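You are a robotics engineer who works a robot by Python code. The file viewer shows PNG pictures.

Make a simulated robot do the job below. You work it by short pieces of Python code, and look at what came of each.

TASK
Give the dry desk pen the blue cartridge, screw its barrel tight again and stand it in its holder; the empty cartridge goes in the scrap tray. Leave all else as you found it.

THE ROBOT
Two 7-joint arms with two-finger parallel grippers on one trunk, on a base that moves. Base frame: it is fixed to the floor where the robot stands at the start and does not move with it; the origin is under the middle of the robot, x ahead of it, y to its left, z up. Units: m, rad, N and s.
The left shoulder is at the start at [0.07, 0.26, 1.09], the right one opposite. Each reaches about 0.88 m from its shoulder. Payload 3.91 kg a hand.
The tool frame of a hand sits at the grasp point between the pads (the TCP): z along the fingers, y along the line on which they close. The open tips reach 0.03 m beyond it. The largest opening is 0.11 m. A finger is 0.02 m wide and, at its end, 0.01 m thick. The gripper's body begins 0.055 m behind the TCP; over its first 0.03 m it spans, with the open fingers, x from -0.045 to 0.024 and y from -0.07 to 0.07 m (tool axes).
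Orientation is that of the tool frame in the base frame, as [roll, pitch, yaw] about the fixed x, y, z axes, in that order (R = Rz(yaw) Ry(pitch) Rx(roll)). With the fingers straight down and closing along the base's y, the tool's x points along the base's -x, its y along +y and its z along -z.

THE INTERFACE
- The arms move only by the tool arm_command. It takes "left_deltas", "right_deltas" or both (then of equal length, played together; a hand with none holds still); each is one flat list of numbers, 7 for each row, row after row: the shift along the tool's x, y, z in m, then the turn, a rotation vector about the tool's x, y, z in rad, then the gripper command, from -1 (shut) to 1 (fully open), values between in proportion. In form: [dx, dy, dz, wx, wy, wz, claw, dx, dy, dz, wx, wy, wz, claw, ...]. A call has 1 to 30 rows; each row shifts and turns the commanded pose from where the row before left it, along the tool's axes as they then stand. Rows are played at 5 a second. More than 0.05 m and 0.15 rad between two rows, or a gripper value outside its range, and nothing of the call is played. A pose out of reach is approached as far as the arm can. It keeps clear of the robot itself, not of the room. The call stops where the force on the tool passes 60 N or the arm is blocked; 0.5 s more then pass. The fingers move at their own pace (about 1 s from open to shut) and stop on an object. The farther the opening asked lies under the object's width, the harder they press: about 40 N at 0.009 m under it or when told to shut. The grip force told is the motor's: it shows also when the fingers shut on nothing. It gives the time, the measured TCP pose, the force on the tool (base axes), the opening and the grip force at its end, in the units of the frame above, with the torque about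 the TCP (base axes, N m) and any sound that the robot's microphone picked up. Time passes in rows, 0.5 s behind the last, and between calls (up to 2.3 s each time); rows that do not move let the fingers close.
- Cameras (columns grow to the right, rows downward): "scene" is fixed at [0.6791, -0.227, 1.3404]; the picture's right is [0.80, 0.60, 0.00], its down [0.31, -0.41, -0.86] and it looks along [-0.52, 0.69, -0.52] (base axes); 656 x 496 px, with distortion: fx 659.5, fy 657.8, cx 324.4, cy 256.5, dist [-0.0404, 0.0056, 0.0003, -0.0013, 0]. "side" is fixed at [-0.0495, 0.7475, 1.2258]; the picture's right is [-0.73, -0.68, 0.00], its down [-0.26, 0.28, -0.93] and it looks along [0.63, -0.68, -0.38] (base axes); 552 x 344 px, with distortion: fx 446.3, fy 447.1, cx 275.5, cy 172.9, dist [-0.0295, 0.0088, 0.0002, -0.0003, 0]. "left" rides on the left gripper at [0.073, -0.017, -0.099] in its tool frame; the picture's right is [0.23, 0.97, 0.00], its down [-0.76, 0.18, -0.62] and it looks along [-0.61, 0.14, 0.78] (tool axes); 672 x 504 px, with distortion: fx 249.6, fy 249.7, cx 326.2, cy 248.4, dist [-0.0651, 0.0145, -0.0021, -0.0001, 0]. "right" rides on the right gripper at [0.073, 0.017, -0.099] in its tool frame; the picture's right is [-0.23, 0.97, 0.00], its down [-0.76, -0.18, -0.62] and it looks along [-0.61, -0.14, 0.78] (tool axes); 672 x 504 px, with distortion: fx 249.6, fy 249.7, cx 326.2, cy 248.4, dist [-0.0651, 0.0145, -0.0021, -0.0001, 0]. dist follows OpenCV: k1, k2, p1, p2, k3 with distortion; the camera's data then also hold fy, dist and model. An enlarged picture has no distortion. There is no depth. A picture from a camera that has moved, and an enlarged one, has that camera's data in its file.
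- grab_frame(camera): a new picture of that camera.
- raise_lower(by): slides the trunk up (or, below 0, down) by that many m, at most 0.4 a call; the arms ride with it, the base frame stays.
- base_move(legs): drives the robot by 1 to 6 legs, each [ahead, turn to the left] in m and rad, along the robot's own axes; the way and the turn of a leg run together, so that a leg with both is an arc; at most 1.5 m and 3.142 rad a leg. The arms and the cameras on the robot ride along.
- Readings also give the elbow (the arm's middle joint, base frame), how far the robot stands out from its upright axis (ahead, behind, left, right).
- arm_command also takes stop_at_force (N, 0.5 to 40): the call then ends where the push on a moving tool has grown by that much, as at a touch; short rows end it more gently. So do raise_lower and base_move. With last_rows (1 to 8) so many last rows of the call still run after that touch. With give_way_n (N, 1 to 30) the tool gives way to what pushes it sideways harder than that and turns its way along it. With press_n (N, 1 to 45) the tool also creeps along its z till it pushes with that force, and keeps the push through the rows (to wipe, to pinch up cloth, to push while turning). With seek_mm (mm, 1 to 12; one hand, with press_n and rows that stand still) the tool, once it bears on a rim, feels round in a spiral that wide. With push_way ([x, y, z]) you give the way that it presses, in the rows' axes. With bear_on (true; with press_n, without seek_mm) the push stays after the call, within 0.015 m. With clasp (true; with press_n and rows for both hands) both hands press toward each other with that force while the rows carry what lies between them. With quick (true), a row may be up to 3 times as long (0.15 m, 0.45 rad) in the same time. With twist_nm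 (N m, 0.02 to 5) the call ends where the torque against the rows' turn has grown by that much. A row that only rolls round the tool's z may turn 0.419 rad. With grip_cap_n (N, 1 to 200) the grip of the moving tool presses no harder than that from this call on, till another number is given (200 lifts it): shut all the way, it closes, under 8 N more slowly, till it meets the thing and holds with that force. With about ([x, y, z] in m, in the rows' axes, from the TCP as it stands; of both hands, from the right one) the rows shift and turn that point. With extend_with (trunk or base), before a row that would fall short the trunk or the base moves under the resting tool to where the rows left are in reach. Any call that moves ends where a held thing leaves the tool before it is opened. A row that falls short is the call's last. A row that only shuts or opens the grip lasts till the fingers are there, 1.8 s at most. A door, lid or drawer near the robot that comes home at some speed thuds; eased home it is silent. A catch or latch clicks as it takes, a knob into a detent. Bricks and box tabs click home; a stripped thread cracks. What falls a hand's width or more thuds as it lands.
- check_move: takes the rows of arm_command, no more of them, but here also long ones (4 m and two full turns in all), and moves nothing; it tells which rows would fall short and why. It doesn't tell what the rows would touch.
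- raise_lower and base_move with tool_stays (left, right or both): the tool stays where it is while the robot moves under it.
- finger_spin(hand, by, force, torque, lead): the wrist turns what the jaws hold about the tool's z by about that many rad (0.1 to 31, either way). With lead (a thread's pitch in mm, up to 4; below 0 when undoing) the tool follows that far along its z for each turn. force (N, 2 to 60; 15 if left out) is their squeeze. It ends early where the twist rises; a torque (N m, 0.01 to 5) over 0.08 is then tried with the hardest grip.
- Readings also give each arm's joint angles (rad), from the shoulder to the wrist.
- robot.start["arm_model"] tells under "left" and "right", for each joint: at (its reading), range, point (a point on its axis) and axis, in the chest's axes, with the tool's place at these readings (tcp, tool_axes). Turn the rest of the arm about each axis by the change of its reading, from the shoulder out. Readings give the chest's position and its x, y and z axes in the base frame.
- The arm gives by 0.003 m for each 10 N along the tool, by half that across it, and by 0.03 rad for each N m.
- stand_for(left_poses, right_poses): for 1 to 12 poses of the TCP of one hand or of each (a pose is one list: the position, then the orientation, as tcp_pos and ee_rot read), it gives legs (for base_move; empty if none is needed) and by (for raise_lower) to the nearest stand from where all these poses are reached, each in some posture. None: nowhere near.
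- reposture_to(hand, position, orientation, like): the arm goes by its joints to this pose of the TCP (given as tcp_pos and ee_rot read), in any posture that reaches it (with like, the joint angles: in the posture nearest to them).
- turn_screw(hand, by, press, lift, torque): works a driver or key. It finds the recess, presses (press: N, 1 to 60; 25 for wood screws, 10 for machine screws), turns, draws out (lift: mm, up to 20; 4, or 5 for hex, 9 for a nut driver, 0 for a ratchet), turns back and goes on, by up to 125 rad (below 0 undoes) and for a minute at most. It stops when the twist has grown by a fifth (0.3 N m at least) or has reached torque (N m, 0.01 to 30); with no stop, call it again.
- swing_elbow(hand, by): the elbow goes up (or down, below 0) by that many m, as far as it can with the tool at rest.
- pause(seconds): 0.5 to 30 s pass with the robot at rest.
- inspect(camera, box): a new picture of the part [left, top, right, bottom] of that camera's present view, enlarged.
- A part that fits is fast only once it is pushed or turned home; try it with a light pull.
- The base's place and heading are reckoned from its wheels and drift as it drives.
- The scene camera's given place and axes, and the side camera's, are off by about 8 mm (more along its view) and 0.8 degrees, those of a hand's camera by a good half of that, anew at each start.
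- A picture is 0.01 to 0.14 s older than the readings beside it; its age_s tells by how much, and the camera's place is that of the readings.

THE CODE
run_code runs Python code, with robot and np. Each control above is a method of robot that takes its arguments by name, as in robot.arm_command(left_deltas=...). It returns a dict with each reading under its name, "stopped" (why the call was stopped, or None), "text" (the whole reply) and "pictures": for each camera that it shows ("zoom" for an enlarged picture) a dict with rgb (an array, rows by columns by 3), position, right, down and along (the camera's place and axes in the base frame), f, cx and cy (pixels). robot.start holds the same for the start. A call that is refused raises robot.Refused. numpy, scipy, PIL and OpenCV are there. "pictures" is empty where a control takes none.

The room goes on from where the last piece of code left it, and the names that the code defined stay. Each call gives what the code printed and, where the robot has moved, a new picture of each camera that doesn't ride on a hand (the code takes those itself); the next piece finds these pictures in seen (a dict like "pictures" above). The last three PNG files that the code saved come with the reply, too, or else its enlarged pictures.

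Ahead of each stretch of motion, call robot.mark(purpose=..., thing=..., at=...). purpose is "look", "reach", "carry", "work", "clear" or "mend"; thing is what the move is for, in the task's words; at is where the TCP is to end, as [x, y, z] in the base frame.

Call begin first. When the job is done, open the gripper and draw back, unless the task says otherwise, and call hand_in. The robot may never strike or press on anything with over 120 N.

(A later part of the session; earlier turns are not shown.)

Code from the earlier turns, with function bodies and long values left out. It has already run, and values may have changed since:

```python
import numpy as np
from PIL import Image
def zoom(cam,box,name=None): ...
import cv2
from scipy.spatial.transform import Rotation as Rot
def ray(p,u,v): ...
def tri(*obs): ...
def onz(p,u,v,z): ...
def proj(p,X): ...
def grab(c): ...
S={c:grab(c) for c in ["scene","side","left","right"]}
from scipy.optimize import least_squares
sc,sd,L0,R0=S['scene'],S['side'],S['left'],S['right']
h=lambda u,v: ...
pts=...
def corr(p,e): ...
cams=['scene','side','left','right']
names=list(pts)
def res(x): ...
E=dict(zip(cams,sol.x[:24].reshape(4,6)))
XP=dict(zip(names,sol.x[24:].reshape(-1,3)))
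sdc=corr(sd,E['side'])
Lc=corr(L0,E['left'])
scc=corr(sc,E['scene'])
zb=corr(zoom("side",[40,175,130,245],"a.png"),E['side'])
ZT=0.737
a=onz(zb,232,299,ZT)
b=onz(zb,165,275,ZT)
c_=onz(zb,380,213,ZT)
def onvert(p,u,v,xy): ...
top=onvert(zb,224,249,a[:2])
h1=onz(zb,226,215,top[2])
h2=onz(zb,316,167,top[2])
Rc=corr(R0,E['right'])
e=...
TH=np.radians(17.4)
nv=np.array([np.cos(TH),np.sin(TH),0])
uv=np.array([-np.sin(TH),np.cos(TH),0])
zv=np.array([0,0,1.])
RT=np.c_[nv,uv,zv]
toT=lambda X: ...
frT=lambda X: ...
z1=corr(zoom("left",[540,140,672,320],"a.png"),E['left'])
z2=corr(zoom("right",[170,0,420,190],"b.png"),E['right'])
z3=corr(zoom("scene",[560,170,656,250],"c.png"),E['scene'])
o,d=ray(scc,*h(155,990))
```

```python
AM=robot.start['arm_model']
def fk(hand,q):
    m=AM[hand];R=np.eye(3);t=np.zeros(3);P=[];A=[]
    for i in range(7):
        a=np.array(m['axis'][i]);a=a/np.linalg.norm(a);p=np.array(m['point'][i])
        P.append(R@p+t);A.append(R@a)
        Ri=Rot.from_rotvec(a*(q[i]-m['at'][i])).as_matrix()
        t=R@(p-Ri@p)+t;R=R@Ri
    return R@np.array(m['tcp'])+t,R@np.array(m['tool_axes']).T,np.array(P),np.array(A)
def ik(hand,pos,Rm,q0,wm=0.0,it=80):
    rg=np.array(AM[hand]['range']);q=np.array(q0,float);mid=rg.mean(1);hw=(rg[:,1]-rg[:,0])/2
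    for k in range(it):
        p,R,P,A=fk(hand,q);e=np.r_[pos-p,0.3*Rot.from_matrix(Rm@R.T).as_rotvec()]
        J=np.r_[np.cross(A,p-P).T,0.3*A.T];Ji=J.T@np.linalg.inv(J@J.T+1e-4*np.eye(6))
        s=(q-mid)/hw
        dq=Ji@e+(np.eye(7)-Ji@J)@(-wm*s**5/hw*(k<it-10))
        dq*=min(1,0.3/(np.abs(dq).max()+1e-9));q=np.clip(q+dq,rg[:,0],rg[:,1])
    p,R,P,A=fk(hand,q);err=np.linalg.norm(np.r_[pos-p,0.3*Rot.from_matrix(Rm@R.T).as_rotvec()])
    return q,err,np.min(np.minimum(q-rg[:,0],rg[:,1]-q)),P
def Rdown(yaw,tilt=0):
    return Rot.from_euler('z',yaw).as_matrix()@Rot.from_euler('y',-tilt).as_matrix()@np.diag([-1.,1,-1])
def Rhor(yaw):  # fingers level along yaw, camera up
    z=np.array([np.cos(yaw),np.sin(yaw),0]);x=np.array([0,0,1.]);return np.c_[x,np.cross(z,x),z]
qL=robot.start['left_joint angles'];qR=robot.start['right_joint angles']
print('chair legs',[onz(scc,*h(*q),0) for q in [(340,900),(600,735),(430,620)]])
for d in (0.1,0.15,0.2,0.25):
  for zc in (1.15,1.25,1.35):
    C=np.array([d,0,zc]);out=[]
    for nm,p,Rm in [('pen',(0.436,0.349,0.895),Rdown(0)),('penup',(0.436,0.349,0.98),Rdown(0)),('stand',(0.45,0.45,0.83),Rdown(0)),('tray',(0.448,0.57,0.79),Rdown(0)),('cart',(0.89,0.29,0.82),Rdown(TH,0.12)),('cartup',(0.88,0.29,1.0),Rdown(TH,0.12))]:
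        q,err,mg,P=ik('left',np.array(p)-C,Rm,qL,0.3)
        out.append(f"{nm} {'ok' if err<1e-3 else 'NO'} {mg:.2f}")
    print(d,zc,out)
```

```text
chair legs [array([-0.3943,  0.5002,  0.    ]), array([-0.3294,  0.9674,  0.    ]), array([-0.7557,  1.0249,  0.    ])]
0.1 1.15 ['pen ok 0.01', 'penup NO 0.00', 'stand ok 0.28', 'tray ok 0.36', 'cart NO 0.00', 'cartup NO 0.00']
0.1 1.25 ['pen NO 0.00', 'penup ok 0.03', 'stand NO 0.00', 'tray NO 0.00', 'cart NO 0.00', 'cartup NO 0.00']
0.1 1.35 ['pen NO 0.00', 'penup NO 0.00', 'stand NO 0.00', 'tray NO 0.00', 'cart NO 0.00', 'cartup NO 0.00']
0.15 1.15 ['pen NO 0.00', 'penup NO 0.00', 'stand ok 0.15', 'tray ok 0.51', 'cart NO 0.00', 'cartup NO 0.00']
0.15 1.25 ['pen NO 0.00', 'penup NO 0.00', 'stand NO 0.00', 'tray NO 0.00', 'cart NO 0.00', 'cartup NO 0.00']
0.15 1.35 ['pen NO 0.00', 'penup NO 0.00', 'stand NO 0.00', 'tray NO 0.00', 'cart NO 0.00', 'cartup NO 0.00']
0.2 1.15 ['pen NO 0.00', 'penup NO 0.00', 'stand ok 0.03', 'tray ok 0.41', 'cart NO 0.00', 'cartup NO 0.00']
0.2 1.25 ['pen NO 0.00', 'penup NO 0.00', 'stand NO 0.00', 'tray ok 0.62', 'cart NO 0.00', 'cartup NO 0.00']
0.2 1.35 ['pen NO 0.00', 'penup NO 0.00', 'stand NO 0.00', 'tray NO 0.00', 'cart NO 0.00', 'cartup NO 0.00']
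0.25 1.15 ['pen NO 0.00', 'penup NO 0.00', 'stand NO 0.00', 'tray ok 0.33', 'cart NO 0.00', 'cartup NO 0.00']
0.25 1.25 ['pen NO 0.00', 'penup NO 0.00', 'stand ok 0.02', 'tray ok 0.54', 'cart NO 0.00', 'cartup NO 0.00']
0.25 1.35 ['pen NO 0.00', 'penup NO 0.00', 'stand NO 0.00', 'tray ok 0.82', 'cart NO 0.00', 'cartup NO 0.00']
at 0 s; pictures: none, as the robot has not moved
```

```python
def fk(hand,q):
    m=AM[hand];R=np.eye(3);t=np.zeros(3);P=[];A=[]
    for i in range(7):
        a=np.array(m['axis'][i]);a=a/np.linalg.norm(a);p=np.array(m['point'][i])
        P.append(R@p+t);A.append(R@a)
        Ri=cv2.Rodrigues(a*(q[i]-m['at'][i]))[0]
        t=R@(p-Ri@p)+t;R=R@Ri
    return R@np.array(m['tcp'])+t,R@np.array(m['tool_axes']).T,np.array(P),np.array(A)
def ik(hand,pos,Rm,q0,wm=0.01,wq=0.0):
    rg=np.array(AM[hand]['range']);mid=rg.mean(1);hw=(rg[:,1]-rg[:,0])/2
    q0=np.clip(q0,rg[:,0]+1e-3,rg[:,1]-1e-3)
    def f(q,w):
        p,R,P,A=fk(hand,q);s=(q-mid)/hw
        return np.r_[p-pos,0.3*cv2.Rodrigues(R@Rm.T)[0].ravel(),w*s**5,w/wm*wq*(q-q0)]
    def jac(q,w):
        p,R,P,A=fk(hand,q);s=(q-mid)/hw
        return np.r_[np.cross(A,p-P).T,0.3*A.T,np.diag(w*5*s**4/hw),w/wm*wq*np.eye(7)]
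    q=least_squares(f,q0,jac,bounds=rg.T,args=(wm,),max_nfev=60).x
    q=least_squares(f,q,jac,bounds=rg.T,args=(wm*0.05,),max_nfev=15).x
    return q,np.linalg.norm(f(q,0)[:6]),np.min(np.minimum(q-rg[:,0],rg[:,1]-q)),fk(hand,q)[2]
for d in (0.0,0.1,0.15,0.2,0.25):
  for zc in (1.0,1.09,1.2,1.3):
    C=np.array([d,0,zc]);out=[]
    for nm,p,Rm in [('pen',(0.436,0.349,0.895),Rdown(0)),('penup',(0.436,0.349,0.98),Rdown(0)),('stand',(0.45,0.45,0.83),Rdown(0)),('tray',(0.448,0.57,0.79),Rdown(0)),('cart',(0.89,0.29,0.82),Rdown(TH,0.12)),('cartup',(0.88,0.29,1.0),Rdown(TH,0.12))]:
        q,err,mg,P=ik('left',np.array(p)-C,Rm,qL)
        out.append(f"{nm} {'ok' if err<1e-3 else 'NO'} {mg:.2f} e{P[3][2]+zc:.2f}")
    print(d,zc,out)
def pose(p,Rm):return list(map(float,p))+list(map(float,Rot.from_matrix(Rm).as_euler('xyz')))
print(robot.stand_for(left_poses=[pose((0.89,0.29,0.82),Rdown(TH,0.12)),pose((0.88,0.29,1.0),Rdown(TH,0.12))]))
print(robot.stand_for(left_poses=[pose((0.89,0.29,0.82),Rdown(TH,0.12)),pose((0.88,0.29,1.0),Rdown(TH,0.12)),pose((0.436,0.349,0.895),Rdown(0))]))
```

```text
0.0 1.0 ['pen ok 0.19 e1.22', 'penup ok 0.11 e1.27', 'stand ok 0.30 e1.18', 'tray ok 0.39 e1.16', 'cart NO 0.00 e1.12', 'cartup NO 0.00 e1.13']
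0.0 1.09 ['pen ok 0.20 e1.26', 'penup ok 0.19 e1.31', 'stand ok 0.29 e1.23', 'tray ok 0.27 e1.21', 'cart NO 0.00 e1.20', 'cartup NO 0.00 e1.21']
0.0 1.2 ['pen ok 0.08 e1.32', 'penup ok 0.20 e1.36', 'stand ok 0.01 e1.29', 'tray NO 0.00 e1.28', 'cart NO 0.00 e1.31', 'cartup NO 0.00 e1.32']
0.0 1.3 ['pen NO 0.00 e1.40', 'penup ok 0.04 e1.41', 'stand NO 0.00 e1.39', 'tray NO 0.00 e1.36', 'cart NO 0.00 e1.41', 'cartup NO 0.00 e1.41']
0.1 1.0 ['pen ok 0.03 e1.25', 'penup ok 0.14 e1.27', 'stand ok 0.20 e1.20', 'tray ok 0.47 e1.17', 'cart NO 0.00 e1.12', 'cartup NO 0.00 e1.14']
0.1 1.09 ['pen ok 0.00 e1.35', 'penup ok 0.02 e1.34', 'stand ok 0.22 e1.24', 'tray ok 0.55 e1.20', 'cart NO 0.00 e1.20', 'cartup NO 0.00 e1.22']
0.1 1.2 ['pen ok 0.07 e1.33', 'penup ok 0.00 e1.43', 'stand ok 0.12 e1.29', 'tray ok 0.11 e1.26', 'cart NO 0.00 e1.31', 'cartup NO 0.00 e1.32']
0.1 1.3 ['pen NO 0.00 e1.40', 'penup ok 0.09 e1.42', 'stand NO 0.00 e1.37', 'tray NO 0.00 e1.34', 'cart NO 0.00 e1.41', 'cartup NO 0.00 e1.41']
0.15 1.0 ['pen NO 0.00 e1.31', 'penup ok 0.01 e1.28', 'stand ok 0.05 e1.22', 'tray ok 0.38 e1.18', 'cart NO 0.00 e1.12', 'cartup NO 0.00 e1.15']
0.15 1.09 ['pen NO 0.00 e1.36', 'penup NO 0.00 e1.40', 'stand ok 0.08 e1.26', 'tray ok 0.43 e1.21', 'cart NO 0.00 e1.20', 'cartup NO 0.00 e1.22']
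0.15 1.2 ['pen NO 0.00 e1.36', 'penup NO 0.00 e1.45', 'stand ok 0.18 e1.29', 'tray ok 0.29 e1.24', 'cart NO 0.00 e1.31', 'cartup NO 0.00 e1.32']
0.15 1.3 ['pen NO 0.00 e1.40', 'penup NO 0.00 e1.45', 'stand NO 0.00 e1.35', 'tray NO 0.00 e1.32', 'cart NO 0.00 e1.41', 'cartup NO 0.00 e1.41']
0.2 1.0 ['pen NO 0.00 e1.32', 'penup NO 0.00 e1.32', 'stand NO 0.00 e1.30', 'tray ok 0.27 e1.18', 'cart NO 0.00 e1.12', 'cartup NO 0.00 e1.18']
0.2 1.09 ['pen NO 0.00 e1.36', 'penup NO 0.00 e1.41', 'stand NO 0.00 e1.33', 'tray ok 0.33 e1.21', 'cart NO 0.00 e1.20', 'cartup NO 0.00 e1.22']
0.2 1.2 ['pen NO 0.00 e1.35', 'penup NO 0.00 e1.45', 'stand ok 0.12 e1.27', 'tray ok 0.51 e1.22', 'cart NO 0.00 e1.31', 'cartup NO 0.00 e1.32']
0.2 1.3 ['pen NO 0.00 e1.38', 'penup NO 0.00 e1.43', 'stand NO 0.00 e1.33', 'tray ok 0.72 e1.23', 'cart NO 0.00 e1.41', 'cartup NO 0.00 e1.41']
0.25 1.0 ['pen NO 0.00 e1.32', 'penup NO 0.00 e1.30', 'stand NO 0.00 e1.30', 'tray ok 0.19 e1.18', 'cart NO 0.00 e1.12', 'cartup NO 0.00 e1.20']
0.25 1.09 ['pen NO 0.00 e1.37', 'penup NO 0.00 e1.41', 'stand NO 0.00 e1.32', 'tray ok 0.25 e1.22', 'cart NO 0.00 e1.20', 'cartup NO 0.00 e1.23']
0.25 1.2 ['pen NO 0.00 e1.33', 'penup NO 0.00 e1.45', 'stand ok 0.03 e1.25', 'tray ok 0.43 e1.24', 'cart NO 0.00 e1.31', 'cartup NO 0.00 e1.32']
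0.25 1.3 ['pen NO 0.00 e1.34', 'penup NO 0.00 e1.40', 'stand ok 0.29 e1.23', 'tray ok 0.67 e1.25', 'cart NO 0.00 e1.41', 'cartup NO 0.00 e1.41']
{'stopped': None, 'text': 'legs: [[0.3, 0.0]]\nby: 0.0', 'legs': [[0.3, 0.0]], 'by': 0.0, 'pictures': {}}
{'stopped': None, 'text': 'legs: [[0.0, -0.588], [0.2704, 0.0], [0.0, 0.065]]\nby: 0.0', 'legs': [[0.0, -0.588], [0.2704, 0.0], [0.0, 0.065]], 'by': 0.0, 'pictures': {}}
at 0 s; pictures: scene, side
```

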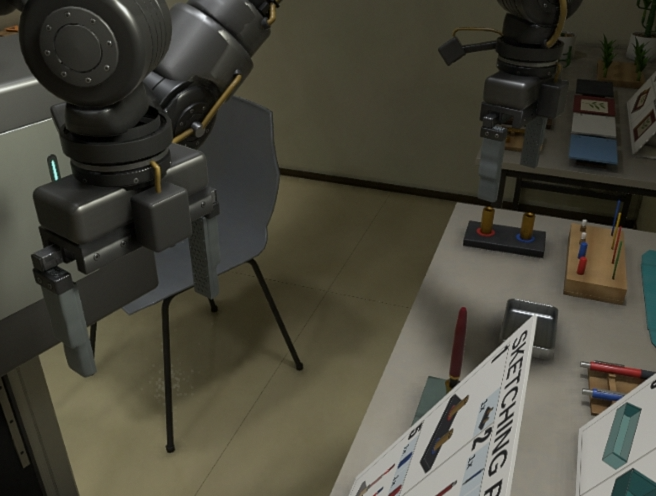

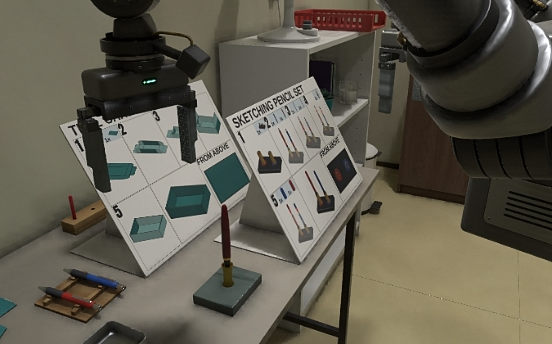

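```python
print('gusset A',toT(onz(Lc,*h(190,255),0.74)),toT(onz(Lc,*h(268,388),0.74)),toT(onz(sdc,*h(478,447),0.74)))
print('gusset B back',toT(onz(sdc,*h(211,467),0.74)))
ST={'r':robot.start}
def cur(hand):
    r=ST['r'];return np.array(r[hand+'_tcp_pos']),Rot.from_euler('xyz',r[hand+'_ee_rot']).as_matrix()
CAMT={}
for hd in('left','right'):
    p,R=cur(hd);c=S[hd]
    CAMT[hd]=dict(position=R.T@(c['position']-p),right=R.T@c['right'],down=R.T@c['down'],along=R.T@c['along'])
print(CAMT)
def camat(hand,p,R):
    c={k:v for k,v in S[hand].items() if k!='rgb'};t=CAMT[hand]
    c['position']=p+R@t['position']
    for k in('right','down','along'):c[k]=R@t[k]
    return c
def rows_for(p0,R0,way,g0,step=0.035,wstep=0.12,n=None):
    """way: list of (p,R,grip); one flowing path with eased start and end"""
    P=[np.array(p0,float)]+[np.array(w[0],float) for w in way];Rs=[R0]+[w[1] for w in way];G=[g0]+[w[2] for w in way]
    seg=[max(np.linalg.norm(P[i+1]-P[i])/step,np.linalg.norm(Rot.from_matrix(Rs[i].T@Rs[i+1]).as_rotvec())/wstep,1e-3) for i in range(len(way))]
    cs=np.r_[0,np.cumsum(seg)];Lt=cs[-1]
    if n is None:n=int(np.ceil(Lt+(1.0 if Lt>1.5 else 0)))
    n=max(n,1);w=np.ones(n)
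    if n>=3:w[0]=w[-1]=0.5
    s=np.cumsum(w)/w.sum()*Lt;rows=[];p,R=P[0],R0
    for t in s:
        i=min(np.searchsorted(cs,t-1e-9)-1,len(way)-1);i=max(i,0);f=min(1,(t-cs[i])/seg[i])
        pn=P[i]+(P[i+1]-P[i])*f;Rn=Rs[i]@Rot.from_rotvec(Rot.from_matrix(Rs[i].T@Rs[i+1]).as_rotvec()*f).as_matrix()
        rows.append(np.r_[R.T@(pn-p),Rot.from_matrix(R.T@Rn).as_rotvec(),G[i+1]]);p,R=pn,Rn
    return np.array(rows)
GR={'left':1.0,'right':1.0}
flat=lambda r:[float(x) for x in np.array(r).ravel()]
def show(r):
    ST['r']={**ST['r'],**r}
    print('t',r.get('time'),'stopped:',r['stopped'])
    for hd in('left','right'):
        if hd+'_tcp_pos' in r:print(hd,r[hd+'_tcp_pos'],r[hd+'_ee_rot'],'F',r[hd+'_ft_force'],'T',r[hd+'_torque'],'gap',r[hd+'_finger_gap'],r[hd+'_grip_force'],'q',r[hd+'_joint angles'])
    known=('time','left_','right_','trunk','robot x','stands','chest')
    for l in r['text'].split('\n'):
        if not l.startswith(known):print('  >',l)
    return r
def plan(hand,way,**k):
    p,R=cur(hand);return rows_for(p,R,way,GR[hand],**k)
def check(hand,way,**k):
    rows=plan(hand,way,**k);print(len(rows),'rows:',robot.check_move(**{hand+'_deltas':flat(rows)})['text'])
def go(hand,way,step=0.035,wstep=0.12,n=None,hold=0,**k):
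    rows=plan(hand,way,step=step,wstep=wstep,n=n)
    if hold:rows=np.r_[rows,[[0]*6+[way[-1][2]]]*hold]
    r=robot.arm_command(**{hand+'_deltas':flat(rows)},**k);GR[hand]=way[-1][2];return show(r)
C0=np.array(robot.start['chest position'])
for P_,yaw,tilt in [((0.62,0.60,1.0),-0.6,0.6),((0.63,0.58,1.02),-0.6,0.5),((0.66,0.58,1.0),-0.5,0.7),((0.60,0.58,1.0),-0.5,0.5)]:
    Rm=Rdown(yaw,tilt);c=camat('left',np.array(P_),Rm);q,err,mg,P=ik('left',np.array(P_)-C0,Rm,qL)
    cT=toT(c['position']);o=[]
    for U in(0.15,0.05,-0.05,-0.15):
        X=np.array([0.936,U,0.8]);f=(cT[1]-0.231)/(cT[1]-U);m=cT+(X-cT)*f
        o.append((proj(c,frT(X)).round(),round(m[0]-(0.676+(m[2]-0.737)*0.565),3)))
    print(toT(P_),cT,round(err,4),q,o)
```

```text
gusset A [ 0.5106 -0.0174  0.74  ] [ 0.6237 -0.0166  0.74  ] [ 0.6247 -0.0144  0.74  ]
gusset B back [0.8601 0.1457 0.74  ]
{'left': {'position': array([ 0.074 , -0.0152, -0.0991]), 'right': array([ 0.2272,  0.9739, -0.0009]), 'down': array([-0.7632,  0.1775, -0.6214]), 'along': array([-0.605 ,  0.1419,  0.7835])}, 'right': {'position': array([ 0.0739,  0.0192, -0.0988]), 'right': array([-0.2279,  0.9736, -0.0012]), 'down': array([-0.7618, -0.1791, -0.6226]), 'along': array([-0.6065, -0.141 ,  0.7825])}}
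[0.7711 0.3871 1.    ] [0.6867 0.4697 1.04  ] 0.0 [-0.7574  2.228   0.2593  1.1178 -0.4084  0.8644  1.564 ] [(array([300., 186.]), np.float64(0.127)), (array([268., 199.]), np.float64(0.058)), (array([243., 209.]), np.float64(0.016)), (array([223., 218.]), np.float64(-0.012))]
[0.7746 0.3651 1.02  ] [0.6931 0.444  1.0715] 0.0 [-0.7898  2.3194  0.3435  1.0535 -0.6195  0.8966  1.4901] [(array([305., 191.]), np.float64(0.115)), (array([271., 207.]), np.float64(0.042)), (array([245., 219.]), np.float64(-0.001)), (array([224., 229.]), np.float64(-0.03))]
[0.8032 0.3561 1.    ] [0.7087 0.4322 1.0281] 0.0 [-0.8231  2.2388  0.3163  1.1268 -0.2627  0.7456  1.7615] [(array([288., 147.]), np.float64(0.122)), (array([249., 161.]), np.float64(0.056)), (array([220., 172.]), np.float64(0.017)), (array([197., 181.]), np.float64(-0.009))]
[0.746 0.374 1.   ] [0.657  0.4444 1.0515] 0.0 [-0.6911  2.2079  0.3714  1.261  -0.7039  0.6907  1.5441] [(array([296., 206.]), np.float64(0.109)), (array([260., 218.]), np.float64(0.031)), (array([232., 227.]), np.float64(-0.015)), (array([208., 234.]), np.float64(-0.045))]
at 0 s; pictures: none, as the robot has not moved
```

```python
def onU(p,u,v,U):
    o,d=ray(p,u,v);o=toT(o);d=toT(d);return o+d*(U-o[1])/d[1]
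print('wedge A back edge',onU(sdc,*h(505,345),-0.016),onU(Lc,*h(125,425),-0.016),'front',onU(Lc,*h(190,255),-0.016))
res_=[]
for N in(0.76,0.80,0.84):
 for U in(0.32,0.38,0.44):
  for yaw in(-1.2,-0.8,-0.4):
   for tilt in(0.3,0.55,0.8):
    P_=frT((N,U,1.0));Rm=Rdown(yaw,tilt);c=camat('left',P_,Rm);cT=toT(c['position'])
    # least U seen past the wedge and past the sign's edge
    Us=np.arange(0.15,-0.2,-0.01);vis=0.15
    for Ux in Us:
        X=np.array([0.936,Ux,0.8]);m=cT+(X-cT)*(cT[1]-0.231)/(cT[1]-Ux);m2=cT+(X-cT)*(cT[1]-0.145)/(cT[1]-Ux)
        px=proj(c,frT(X))
        if m[0]>0.68+(m[2]-0.737)*0.565 and (Ux>0.14 or m2[0]>0.862-(m2[2]-0.74)*0.15) and (px[1]<183 or (240<px[0]<400 and px[1]<270)) and 20<px[0]<650:vis=Ux
        else:break
    if vis<0.0:
        q,err,mg,P=ik('left',P_-C0,Rm,qL)
        if err<1e-3:res_.append((round(vis,2),N,U,yaw,tilt,round(mg,2),cT.round(2)))
for r in sorted(res_,key=lambda r:r[0])[:15]:print(r)
```

```text
wedge A back edge [ 0.5884 -0.016   0.8677] [ 0.5872 -0.016   0.8681] front [ 0.5104 -0.016   0.7416]
(np.float64(-0.19), 0.76, 0.38, -1.2, 0.55, np.float64(0.18), array([0.74, 0.49, 1.05]))
(np.float64(-0.19), 0.76, 0.38, -1.2, 0.8, np.float64(0.04), array([0.74, 0.5 , 1.02]))
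(np.float64(-0.19), 0.76, 0.44, -1.2, 0.55, np.float64(0.0), array([0.74, 0.55, 1.05]))
(np.float64(-0.19), 0.8, 0.32, -1.2, 0.55, np.float64(0.0), array([0.78, 0.43, 1.05]))
(np.float64(-0.19), 0.8, 0.38, -0.8, 0.55, np.float64(0.18), array([0.73, 0.48, 1.05]))
(np.float64(-0.19), 0.8, 0.44, -0.8, 0.55, np.float64(0.02), array([0.73, 0.54, 1.05]))
(np.float64(-0.19), 0.84, 0.32, -0.8, 0.55, np.float64(0.0), array([0.77, 0.42, 1.05]))
(np.float64(-0.19), 0.84, 0.32, -0.8, 0.8, np.float64(0.0), array([0.77, 0.42, 1.02]))
(np.float64(-0.19), 0.84, 0.44, -0.4, 0.8, np.float64(0.12), array([0.74, 0.51, 1.02]))
(np.float64(-0.16), 0.8, 0.38, -0.8, 0.8, np.float64(0.15), array([0.73, 0.48, 1.02]))
(np.float64(-0.15), 0.84, 0.38, -0.4, 0.8, np.float64(0.22), array([0.74, 0.45, 1.02]))
(np.float64(-0.14), 0.76, 0.32, -1.2, 0.8, np.float64(0.14), array([0.74, 0.44, 1.02]))
(np.float64(-0.12), 0.76, 0.44, -0.8, 0.55, np.float64(0.3), array([0.69, 0.54, 1.05]))
(np.float64(-0.11), 0.76, 0.44, -0.8, 0.8, np.float64(0.3), array([0.69, 0.54, 1.02]))
(np.float64(-0.11), 0.8, 0.32, -0.8, 0.8, np.float64(0.22), array([0.73, 0.42, 1.02]))
at 0 s; pictures: none, as the robot has not moved
```

```python
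Pl=frT((0.80,0.38,1.0));way=[(Pl,Rdown(-0.8,0.55),1.0)]
check('left',way)
```

```text
10 rows: every row is in reach
at 0 s; pictures: scene, side
```

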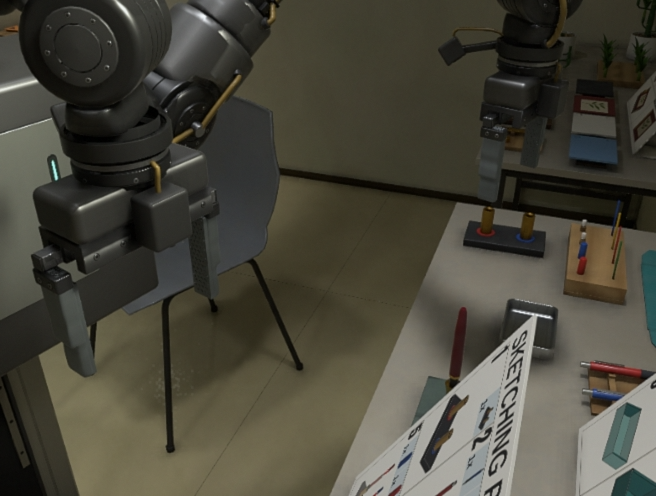

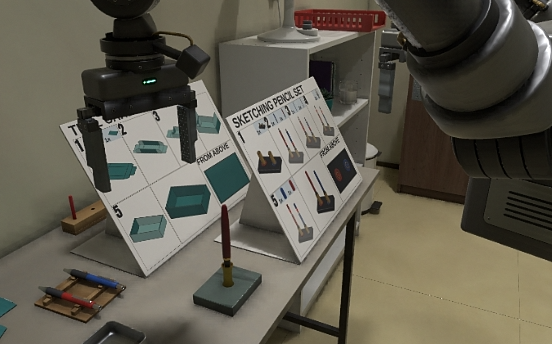

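```python
hz1=corr(zoom("scene",[420,0,620,215],"a.png"),E['scene']);hz2=corr(zoom("side",[60,0,230,200],"b.png"),E['side']);hz3=corr(zoom("scene",[0,0,300,390],"c.png"),E['scene'])
pL0,RL0=cur('left');pR0,RR0=cur('right')
for z,p,R in((hz1,pL0,RL0),(hz2,pL0,RL0),(hz3,pR0,RR0)):
    print(z['f'],(p-z['position'])@z['along'],[proj(z,p+R@np.array(v)).round() for v in [(0,0,0),(0,0,-.055),(0,0,-.135),(0,0,-.19),(.073,-.017,-.099)]])
```

```text
1506.5 0.7748038110918735 [array([298., 371.]), array([314., 267.]), array([339., 101.]), array([358., -24.]), array([174., 162.])]
767.4 0.5439019662694465 [array([268., 263.]), array([259., 187.]), array([244.,  65.]), array([233., -28.]), array([340., 132.])]
835.1 0.5047748493665115 [array([214., 378.]), array([200., 298.]), array([178., 164.]), array([159.,  55.]), array([ 83., 205.])]
at 0 s; pictures: a.png, b.png, c.png
```

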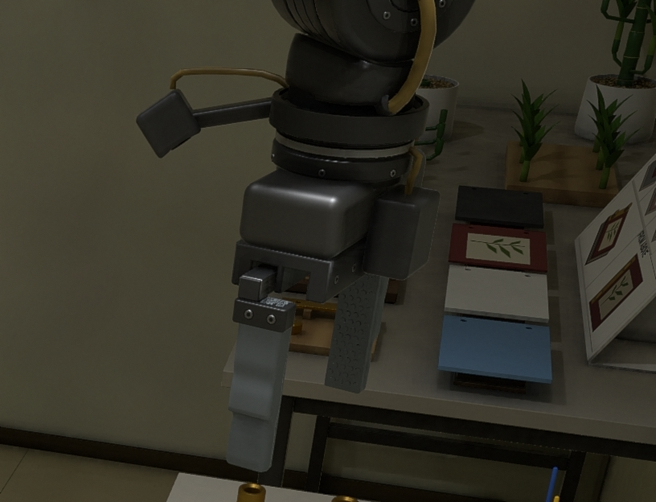

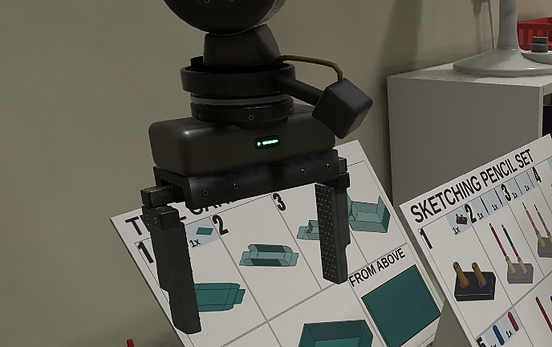

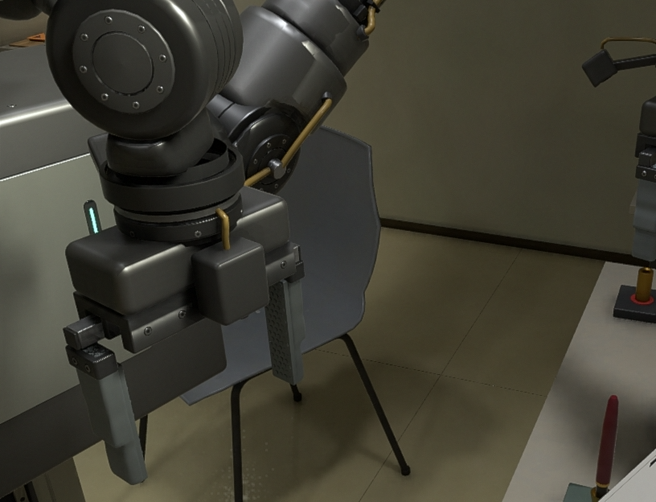

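```python
robot.mark(purpose="look",thing="blue cartridge",at=[float(x) for x in Pl])
r=go('left',way)
L1=grab('left');Image.fromarray(L1['rgb']).resize((1344,1008),Image.LANCZOS).save('a.png')
```

```text
t 2.6 stopped: None
left [0.6494, 0.6012, 1.0012] [-3.14, 0.548, 2.344] F [-0.1, 0.7, 0.0] T [-0.01, 0.02, -0.01] gap 0.1099 0.0 q [-1.023, 2.363, 0.358, 0.714, -0.456, 1.194, 1.34]
right [0.3156, 0.0246, 1.0535] [-3.14, -0.001, 3.141] F [-0.3, 0.4, 1.1] T [-0.01, 0.02, 0.04] gap 0.1102 0.0 q [2.173, -0.045, -1.33, 2.019, -1.461, 0.625, -2.538]
  > left joints allow a turn about the tool's z of: [5.411, -1.92]
at 3 s; pictures: scene, side, a.png
```

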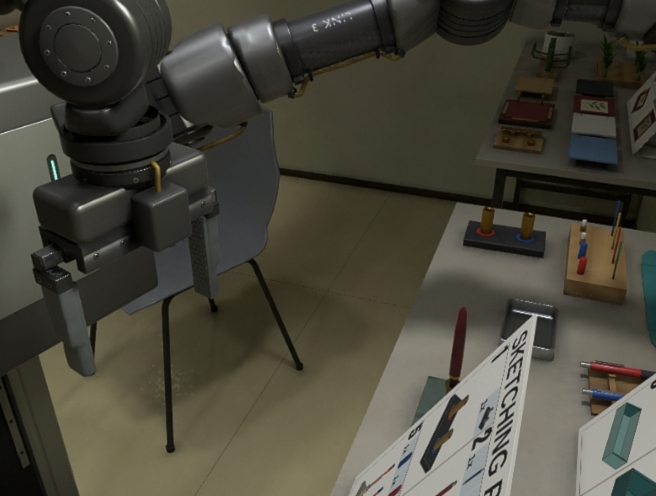

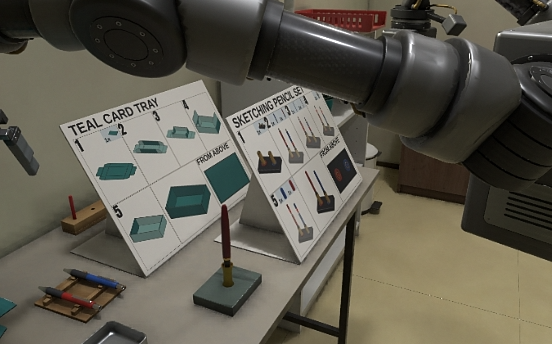

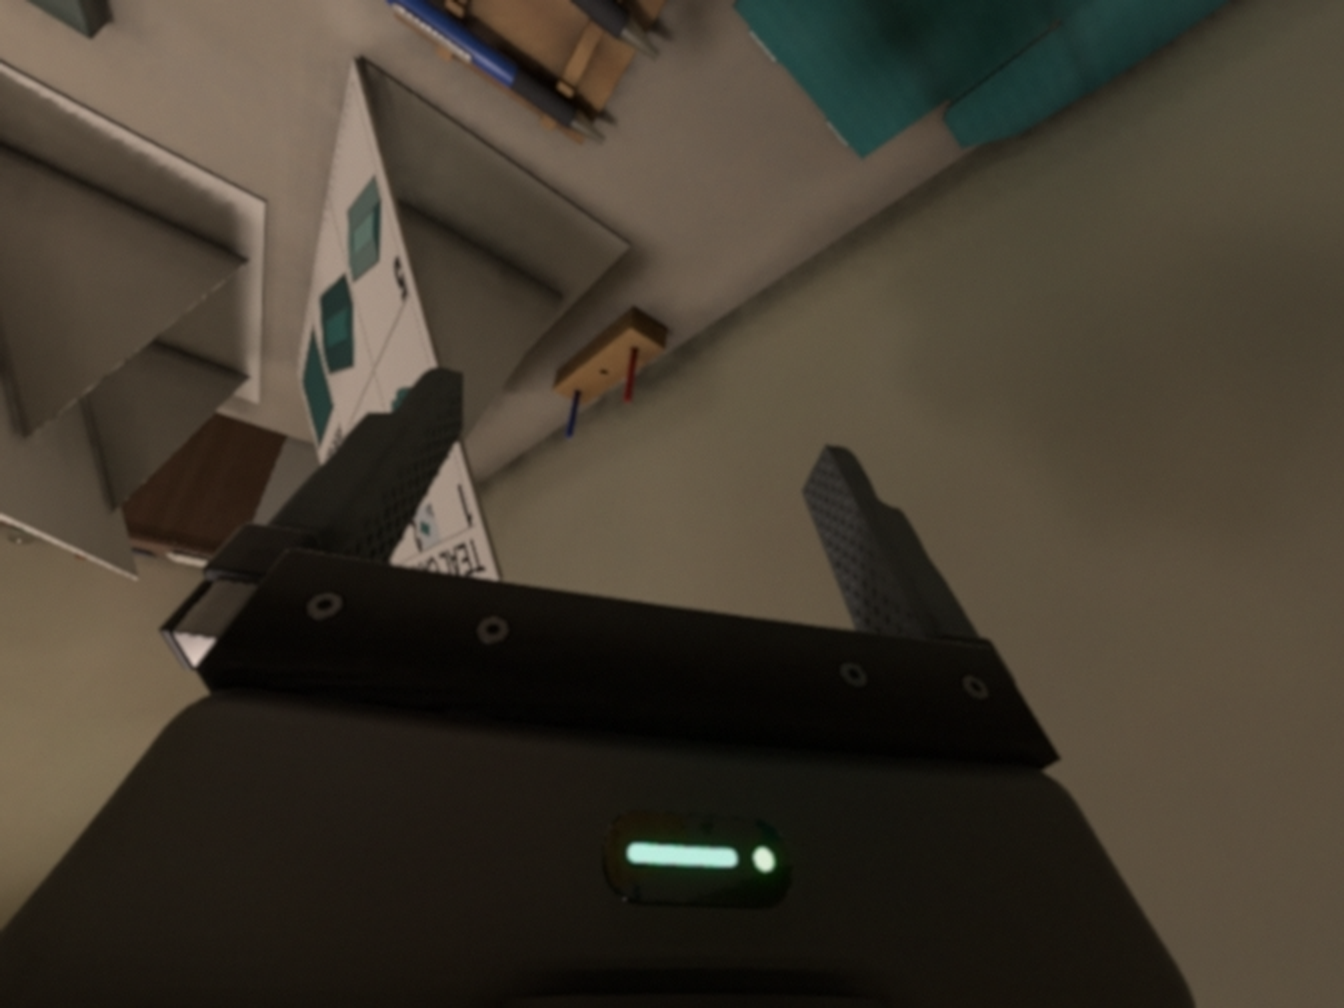

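```python
zc1=zoom("left",[250,135,362,230],"a.png");zc2=zoom("left",[160,10,400,260],"b.png");zc3=zoom("left",[0,20,200,300],"c.png")
pL1,RL1=cur('left')
print({k:v for k,v in zc1.items() if k!='rgb'})
print(RL1.T@(zc1['position']-pL1),RL1.T@zc1['along'])
```

```text
{'position': array([0.5576, 0.6721, 1.0472]), 'right': array([ 0.5616,  0.8188, -0.1194]), 'down': array([ 0.3546, -0.1078,  0.9288]), 'along': array([ 0.7476, -0.564 , -0.3508]), 'f': 1304.7, 'cx': 443.6, 'cy': 601.7, 'age_s': 0.032}
[ 0.0741 -0.0163 -0.0991] [-0.6075  0.1424  0.7815]
at 3 s; pictures: a.png, b.png, c.png
```

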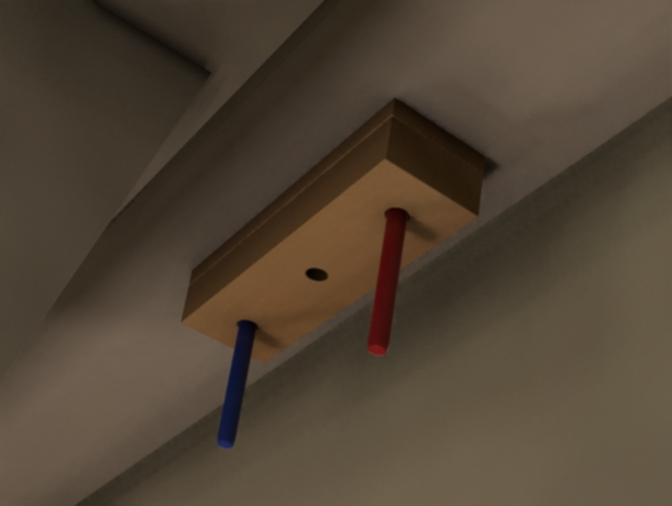

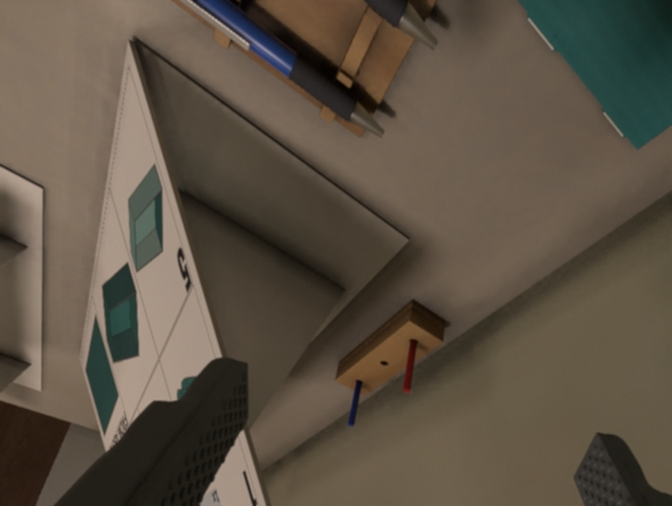

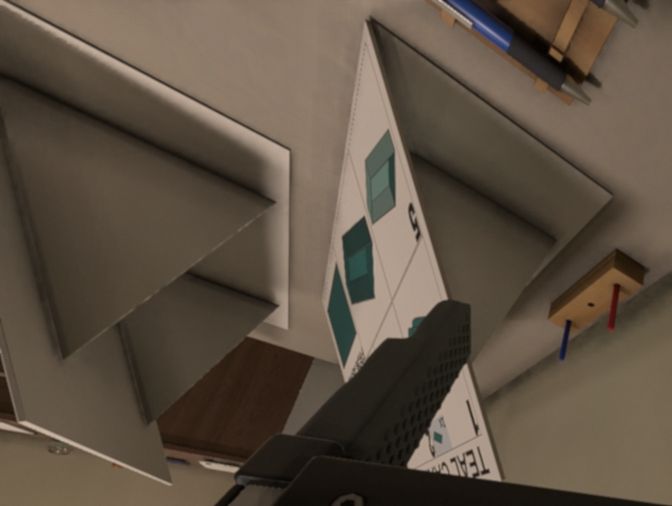

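```python
def corr2(p,e):
    """error given in the camera's own axes"""
    B=np.c_[p['right'],p['down'],p['along']];U_,_,V_=np.linalg.svd(B);B=U_@V_
    q=dict(p);q['position']=np.array(p['position'])+B@e[:3];B2=B@cv2.Rodrigues(np.array(e[3:],float))[0]
    q['right'],q['down'],q['along']=B2.T;return q
zb0=zoom("side",[40,175,130,245])
pts.update({
'blk_b1':[('left',zc1,395,98),('side',zb0,232,299)],
'blk_t1':[('left',zc1,386,159),('side',zb0,224,249)],
'blk_t2':[('left',zc1,477,214),('side',zb0,155,229)],
'holeR':[('left',zc1,397,214),('side',zb0,226,215)],
'holeM':[('left',zc1,317,274),('side',zb0,316,167)],
'redtop':[('left',zc1,378,350),('side',zb0,203,103)],
})
pts['B_bl'].append(('left',zc2,132,40));pts['B_back'].append(('left',zc2,409,240));pts['A_back'].append(('left',zc3,290,150))
pts['A_tl'].append(('left',zc3,20,420))
pts['gusB']=[('left',zc2,345,289),('side',sd,*h(211,467))]
pts['gusA']=[('left',zc3,274,202),('side',sd,*h(478,447)),('left',L0,*h(268,388))]
pts['bluetip']=[('left',zc2,383,134),('left',L0,*h(628,527)),('side',sd,*h(128,541))]
pts['redtip']=[('left',zc2,436,46),('left',L0,*h(682,522)),('side',sd,*h(78,574))]
def bundle(pts,sig=0.002):
    names=list(pts)
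    X0=np.array([tri(*[o[1:] for o in pts[n]])[0] for n in names])
    def res(x):
        E=x[:24].reshape(4,6);X=x[24:].reshape(-1,3);r=[]
        for i,c in enumerate(cams):
            s=1 if i<2 else .55
            r+=list(E[i,:3]/(.005*s))+list(E[i,3:]/(.008*s))
        for j,n in enumerate(names):
            for c,p,u,v in pts[n]:
                q=corr2(p,E[cams.index(c)]);r+=list((proj(q,X[j])-[u,v])/p['f']/sig)
        return np.array(r)
    sol=least_squares(res,np.r_[np.zeros(24),X0.ravel()],loss='soft_l1')
    k=24
    for n in names:
        m=2*len(pts[n]);print(n,toT(sol.x[24+3*names.index(n):][:3]),np.abs(sol.fun[k:k+m]).max().round(1));k+=m
    return dict(zip(cams,sol.x[:24].reshape(4,6))),dict(zip(names,sol.x[24:].reshape(-1,3)))
E2,XP=bundle(pts);print(E2)
c1=corr2(zc1,E2['left']);c2=corr2(zc2,E2['left']);c3=corr2(zc3,E2['left']);cL=corr2(L1,E2['left'])
hb=onz(c1,247,325,XP['holeM'][2]);print('blue hole',toT(hb),'top',toT(onz(c1,226,443,XP['redtop'][2])))
ZT=XP['blk_b1'][2]
print('edge',[toT(onz(c2,*q,ZT)) for q in[(672,190),(450,332),(270,465)]])
print('cart dia',21/c1['f']*((XP['redtop']-c1['position'])@c1['along']))
```

```text
pentop [0.5128 0.2054 0.91  ] 1.7
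ring [0.5134 0.2068 0.806 ] 4.7
h1 [0.4768 0.2545 0.7586] 1.4
h2 [0.4761 0.1559 0.7587] 0.7
h3 [0.5525 0.2528 0.7565] 0.3
h4 [0.5507 0.1548 0.7594] 0.3
A_bl [0.4344 0.0746 0.7423] 1.2
A_tl [0.5831 0.0771 1.0069] 1.1
A_back [0.6262 0.074  0.7433] 1.1
B_bl [0.6676 0.2345 0.7456] 1.6
B_back [0.8604 0.2313 0.7431] 1.8
redbtn [0.663  0.3449 0.759 ] 1.0
bluebtn [0.667  0.2899 0.7592] 1.6
sockR [0.4901 0.6701 0.8124] 0.2
sockB [0.5595 0.6733 0.8097] 0.2
rack1 [0.632  0.5385 0.7706] 1.7
rack2 [0.6354 0.7345 0.7743] 0.8
leadB [0.703  0.7122 0.8405] 0.1
blk_b1 [0.9014 0.1798 0.7407] 0.0
blk_t1 [0.9028 0.1776 0.7638] 0.1
blk_t2 [0.9401 0.1801 0.766 ] 0.2
holeR [0.9202 0.1606 0.767 ] 0.2
holeM [0.9196 0.1104 0.7675] 0.0
redtop [0.9211 0.1599 0.8207] 0.1
gusB [0.8481 0.1494 0.7445] 0.3
gusA [ 0.6141 -0.0069  0.747 ] 1.3
bluetip [0.7977 0.2948 0.7568] 2.2
redtip [0.794  0.351  0.7593] 2.5
{'scene': array([-0.0073, -0.0037,  0.0101,  0.0005, -0.0047, -0.0004]), 'side': array([-0.0005,  0.0066, -0.0028, -0.0055,  0.0025,  0.001 ]), 'left': array([ 0.0008, -0.0021, -0.0112,  0.0028,  0.0023,  0.0093]), 'right': array([ 0.0012,  0.0013,  0.0025, -0.0007, -0.0004, -0.0029])}
blue hole [0.9189 0.0591 0.7675] top [0.9198 0.0584 0.8207]
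edge [array([0.9655, 0.3847, 0.7407]), array([0.9554, 0.1687, 0.7407]), array([ 0.9653, -0.3596,  0.7407])]
cart dia 0.006968961749111213
at 3 s; pictures: 045_zoom.png
```

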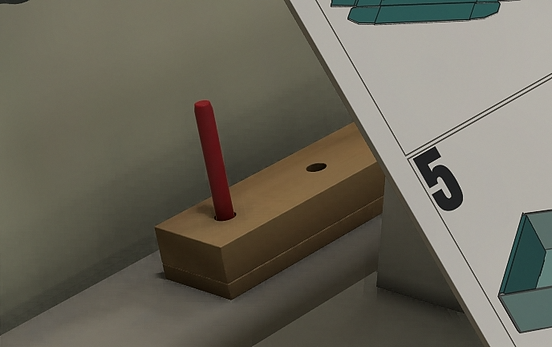

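```python
from PIL import ImageDraw
def tool_cam(hand,p):
    P,R=cur(hand);q=dict(p);q['position']=R.T@(p['position']-P)
    for k in('right','down','along'):q[k]=R.T@p[k]
    return q
def over(p,segs,name,gain=1.0,scale=1):
    a=np.clip(255*(p['rgb']/255.)**(1/gain),0,255).astype(np.uint8);im=Image.fromarray(a)
    if scale!=1:im=im.resize((im.width*scale,im.height*scale),Image.LANCZOS)
    d=ImageDraw.Draw(im)
    for s in segs:
        q=[tuple((proj(p,X)+0.5)*scale-0.5) for X in s]
        if len(q)==1:d.ellipse([q[0][0]-3,q[0][1]-3,q[0][0]+3,q[0][1]+3],outline=(0,255,0))
        else:d.line(q,fill=(0,255,0),width=1)
    im.save(name)
def finger_segs(gap):
    o=[]
    for s in(-1,1):
        y=s*gap/2;o.append([(0.01,y,-0.04),(0.01,y,0.03),(-0.01,y,0.03),(-0.01,y,-0.04)]);o.append([(0.01,y,0.03),(0.01,y+s*0.01,0.03),(0.01,y+s*0.01,0.0)])
    return [[np.array(v) for v in s] for s in o]
fl1=tool_cam('left',zoom('left',[130,170,270,290]));fl2=tool_cam('left',zoom('left',[370,205,510,325]))
over(fl1,finger_segs(0.11),'a.png',1.8);over(fl2,finger_segs(0.11),'b.png',1.8)
```

```text
at 3 s; pictures: a.png, b.png
```

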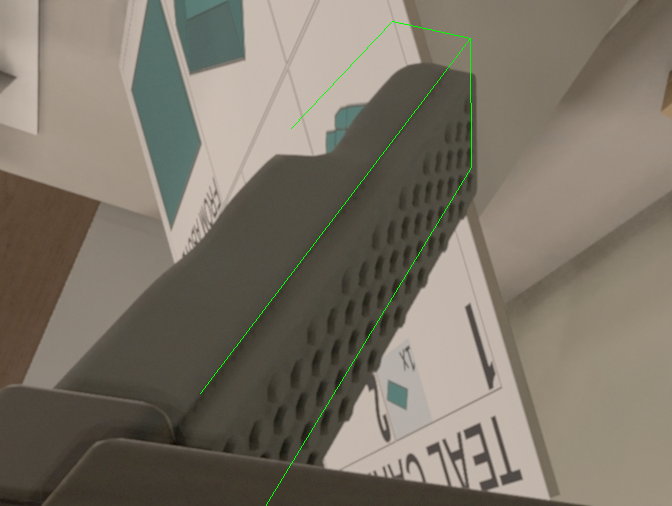

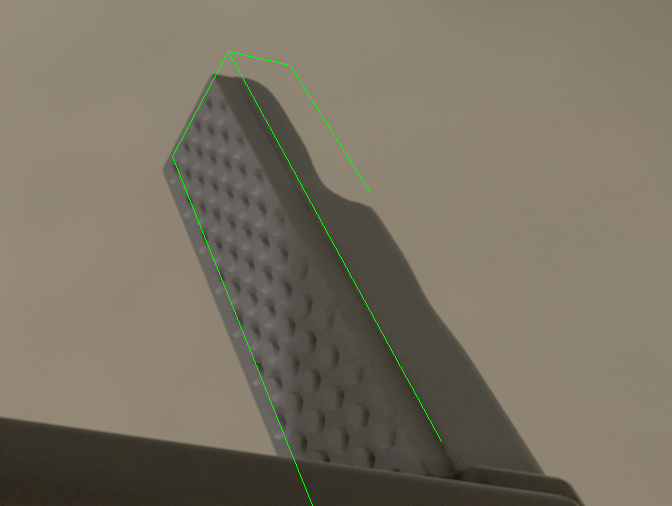

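```python
fr1=tool_cam('right',zoom('right',[130,200,270,320]));fr2=tool_cam('right',zoom('right',[390,155,530,275]))
over(fr1,finger_segs(0.11),'a.png',1.8);over(fr2,finger_segs(0.11),'b.png',1.8)
```

```text
at 3 s; pictures: a.png, b.png
```

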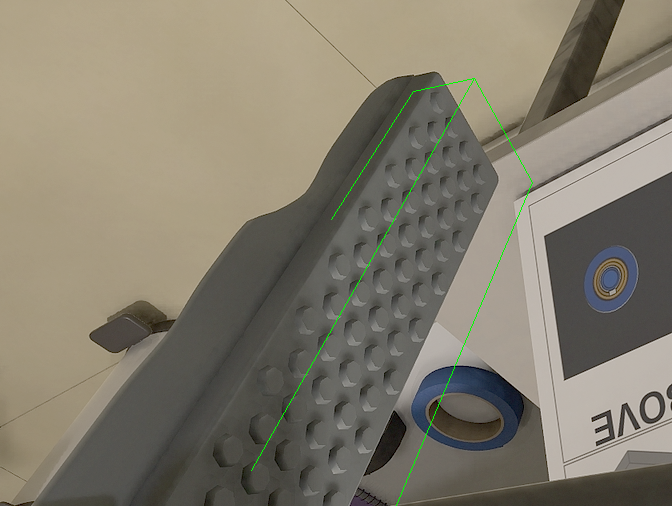

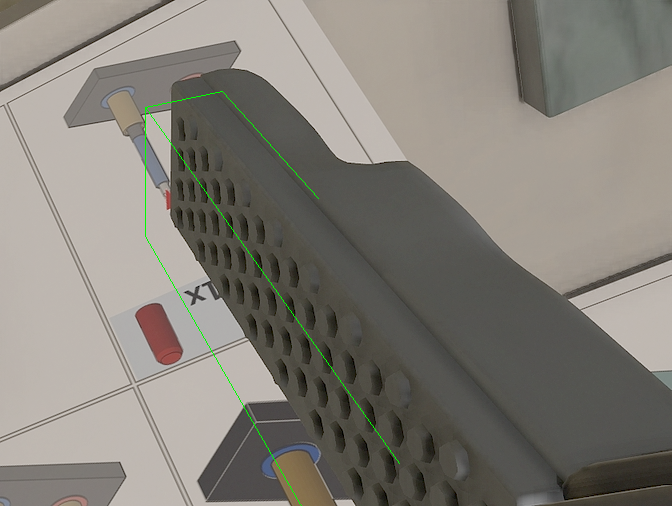

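```python
sl=tool_cam('left',zoom('left',[130,270,530,450]));sr=tool_cam('right',zoom('right',[80,270,560,500]))
over(sl,[],'a.png',1.8,2);over(sr,[],'b.png',1.8,2)
```

```text
at 3 s; pictures: a.png, b.png
```

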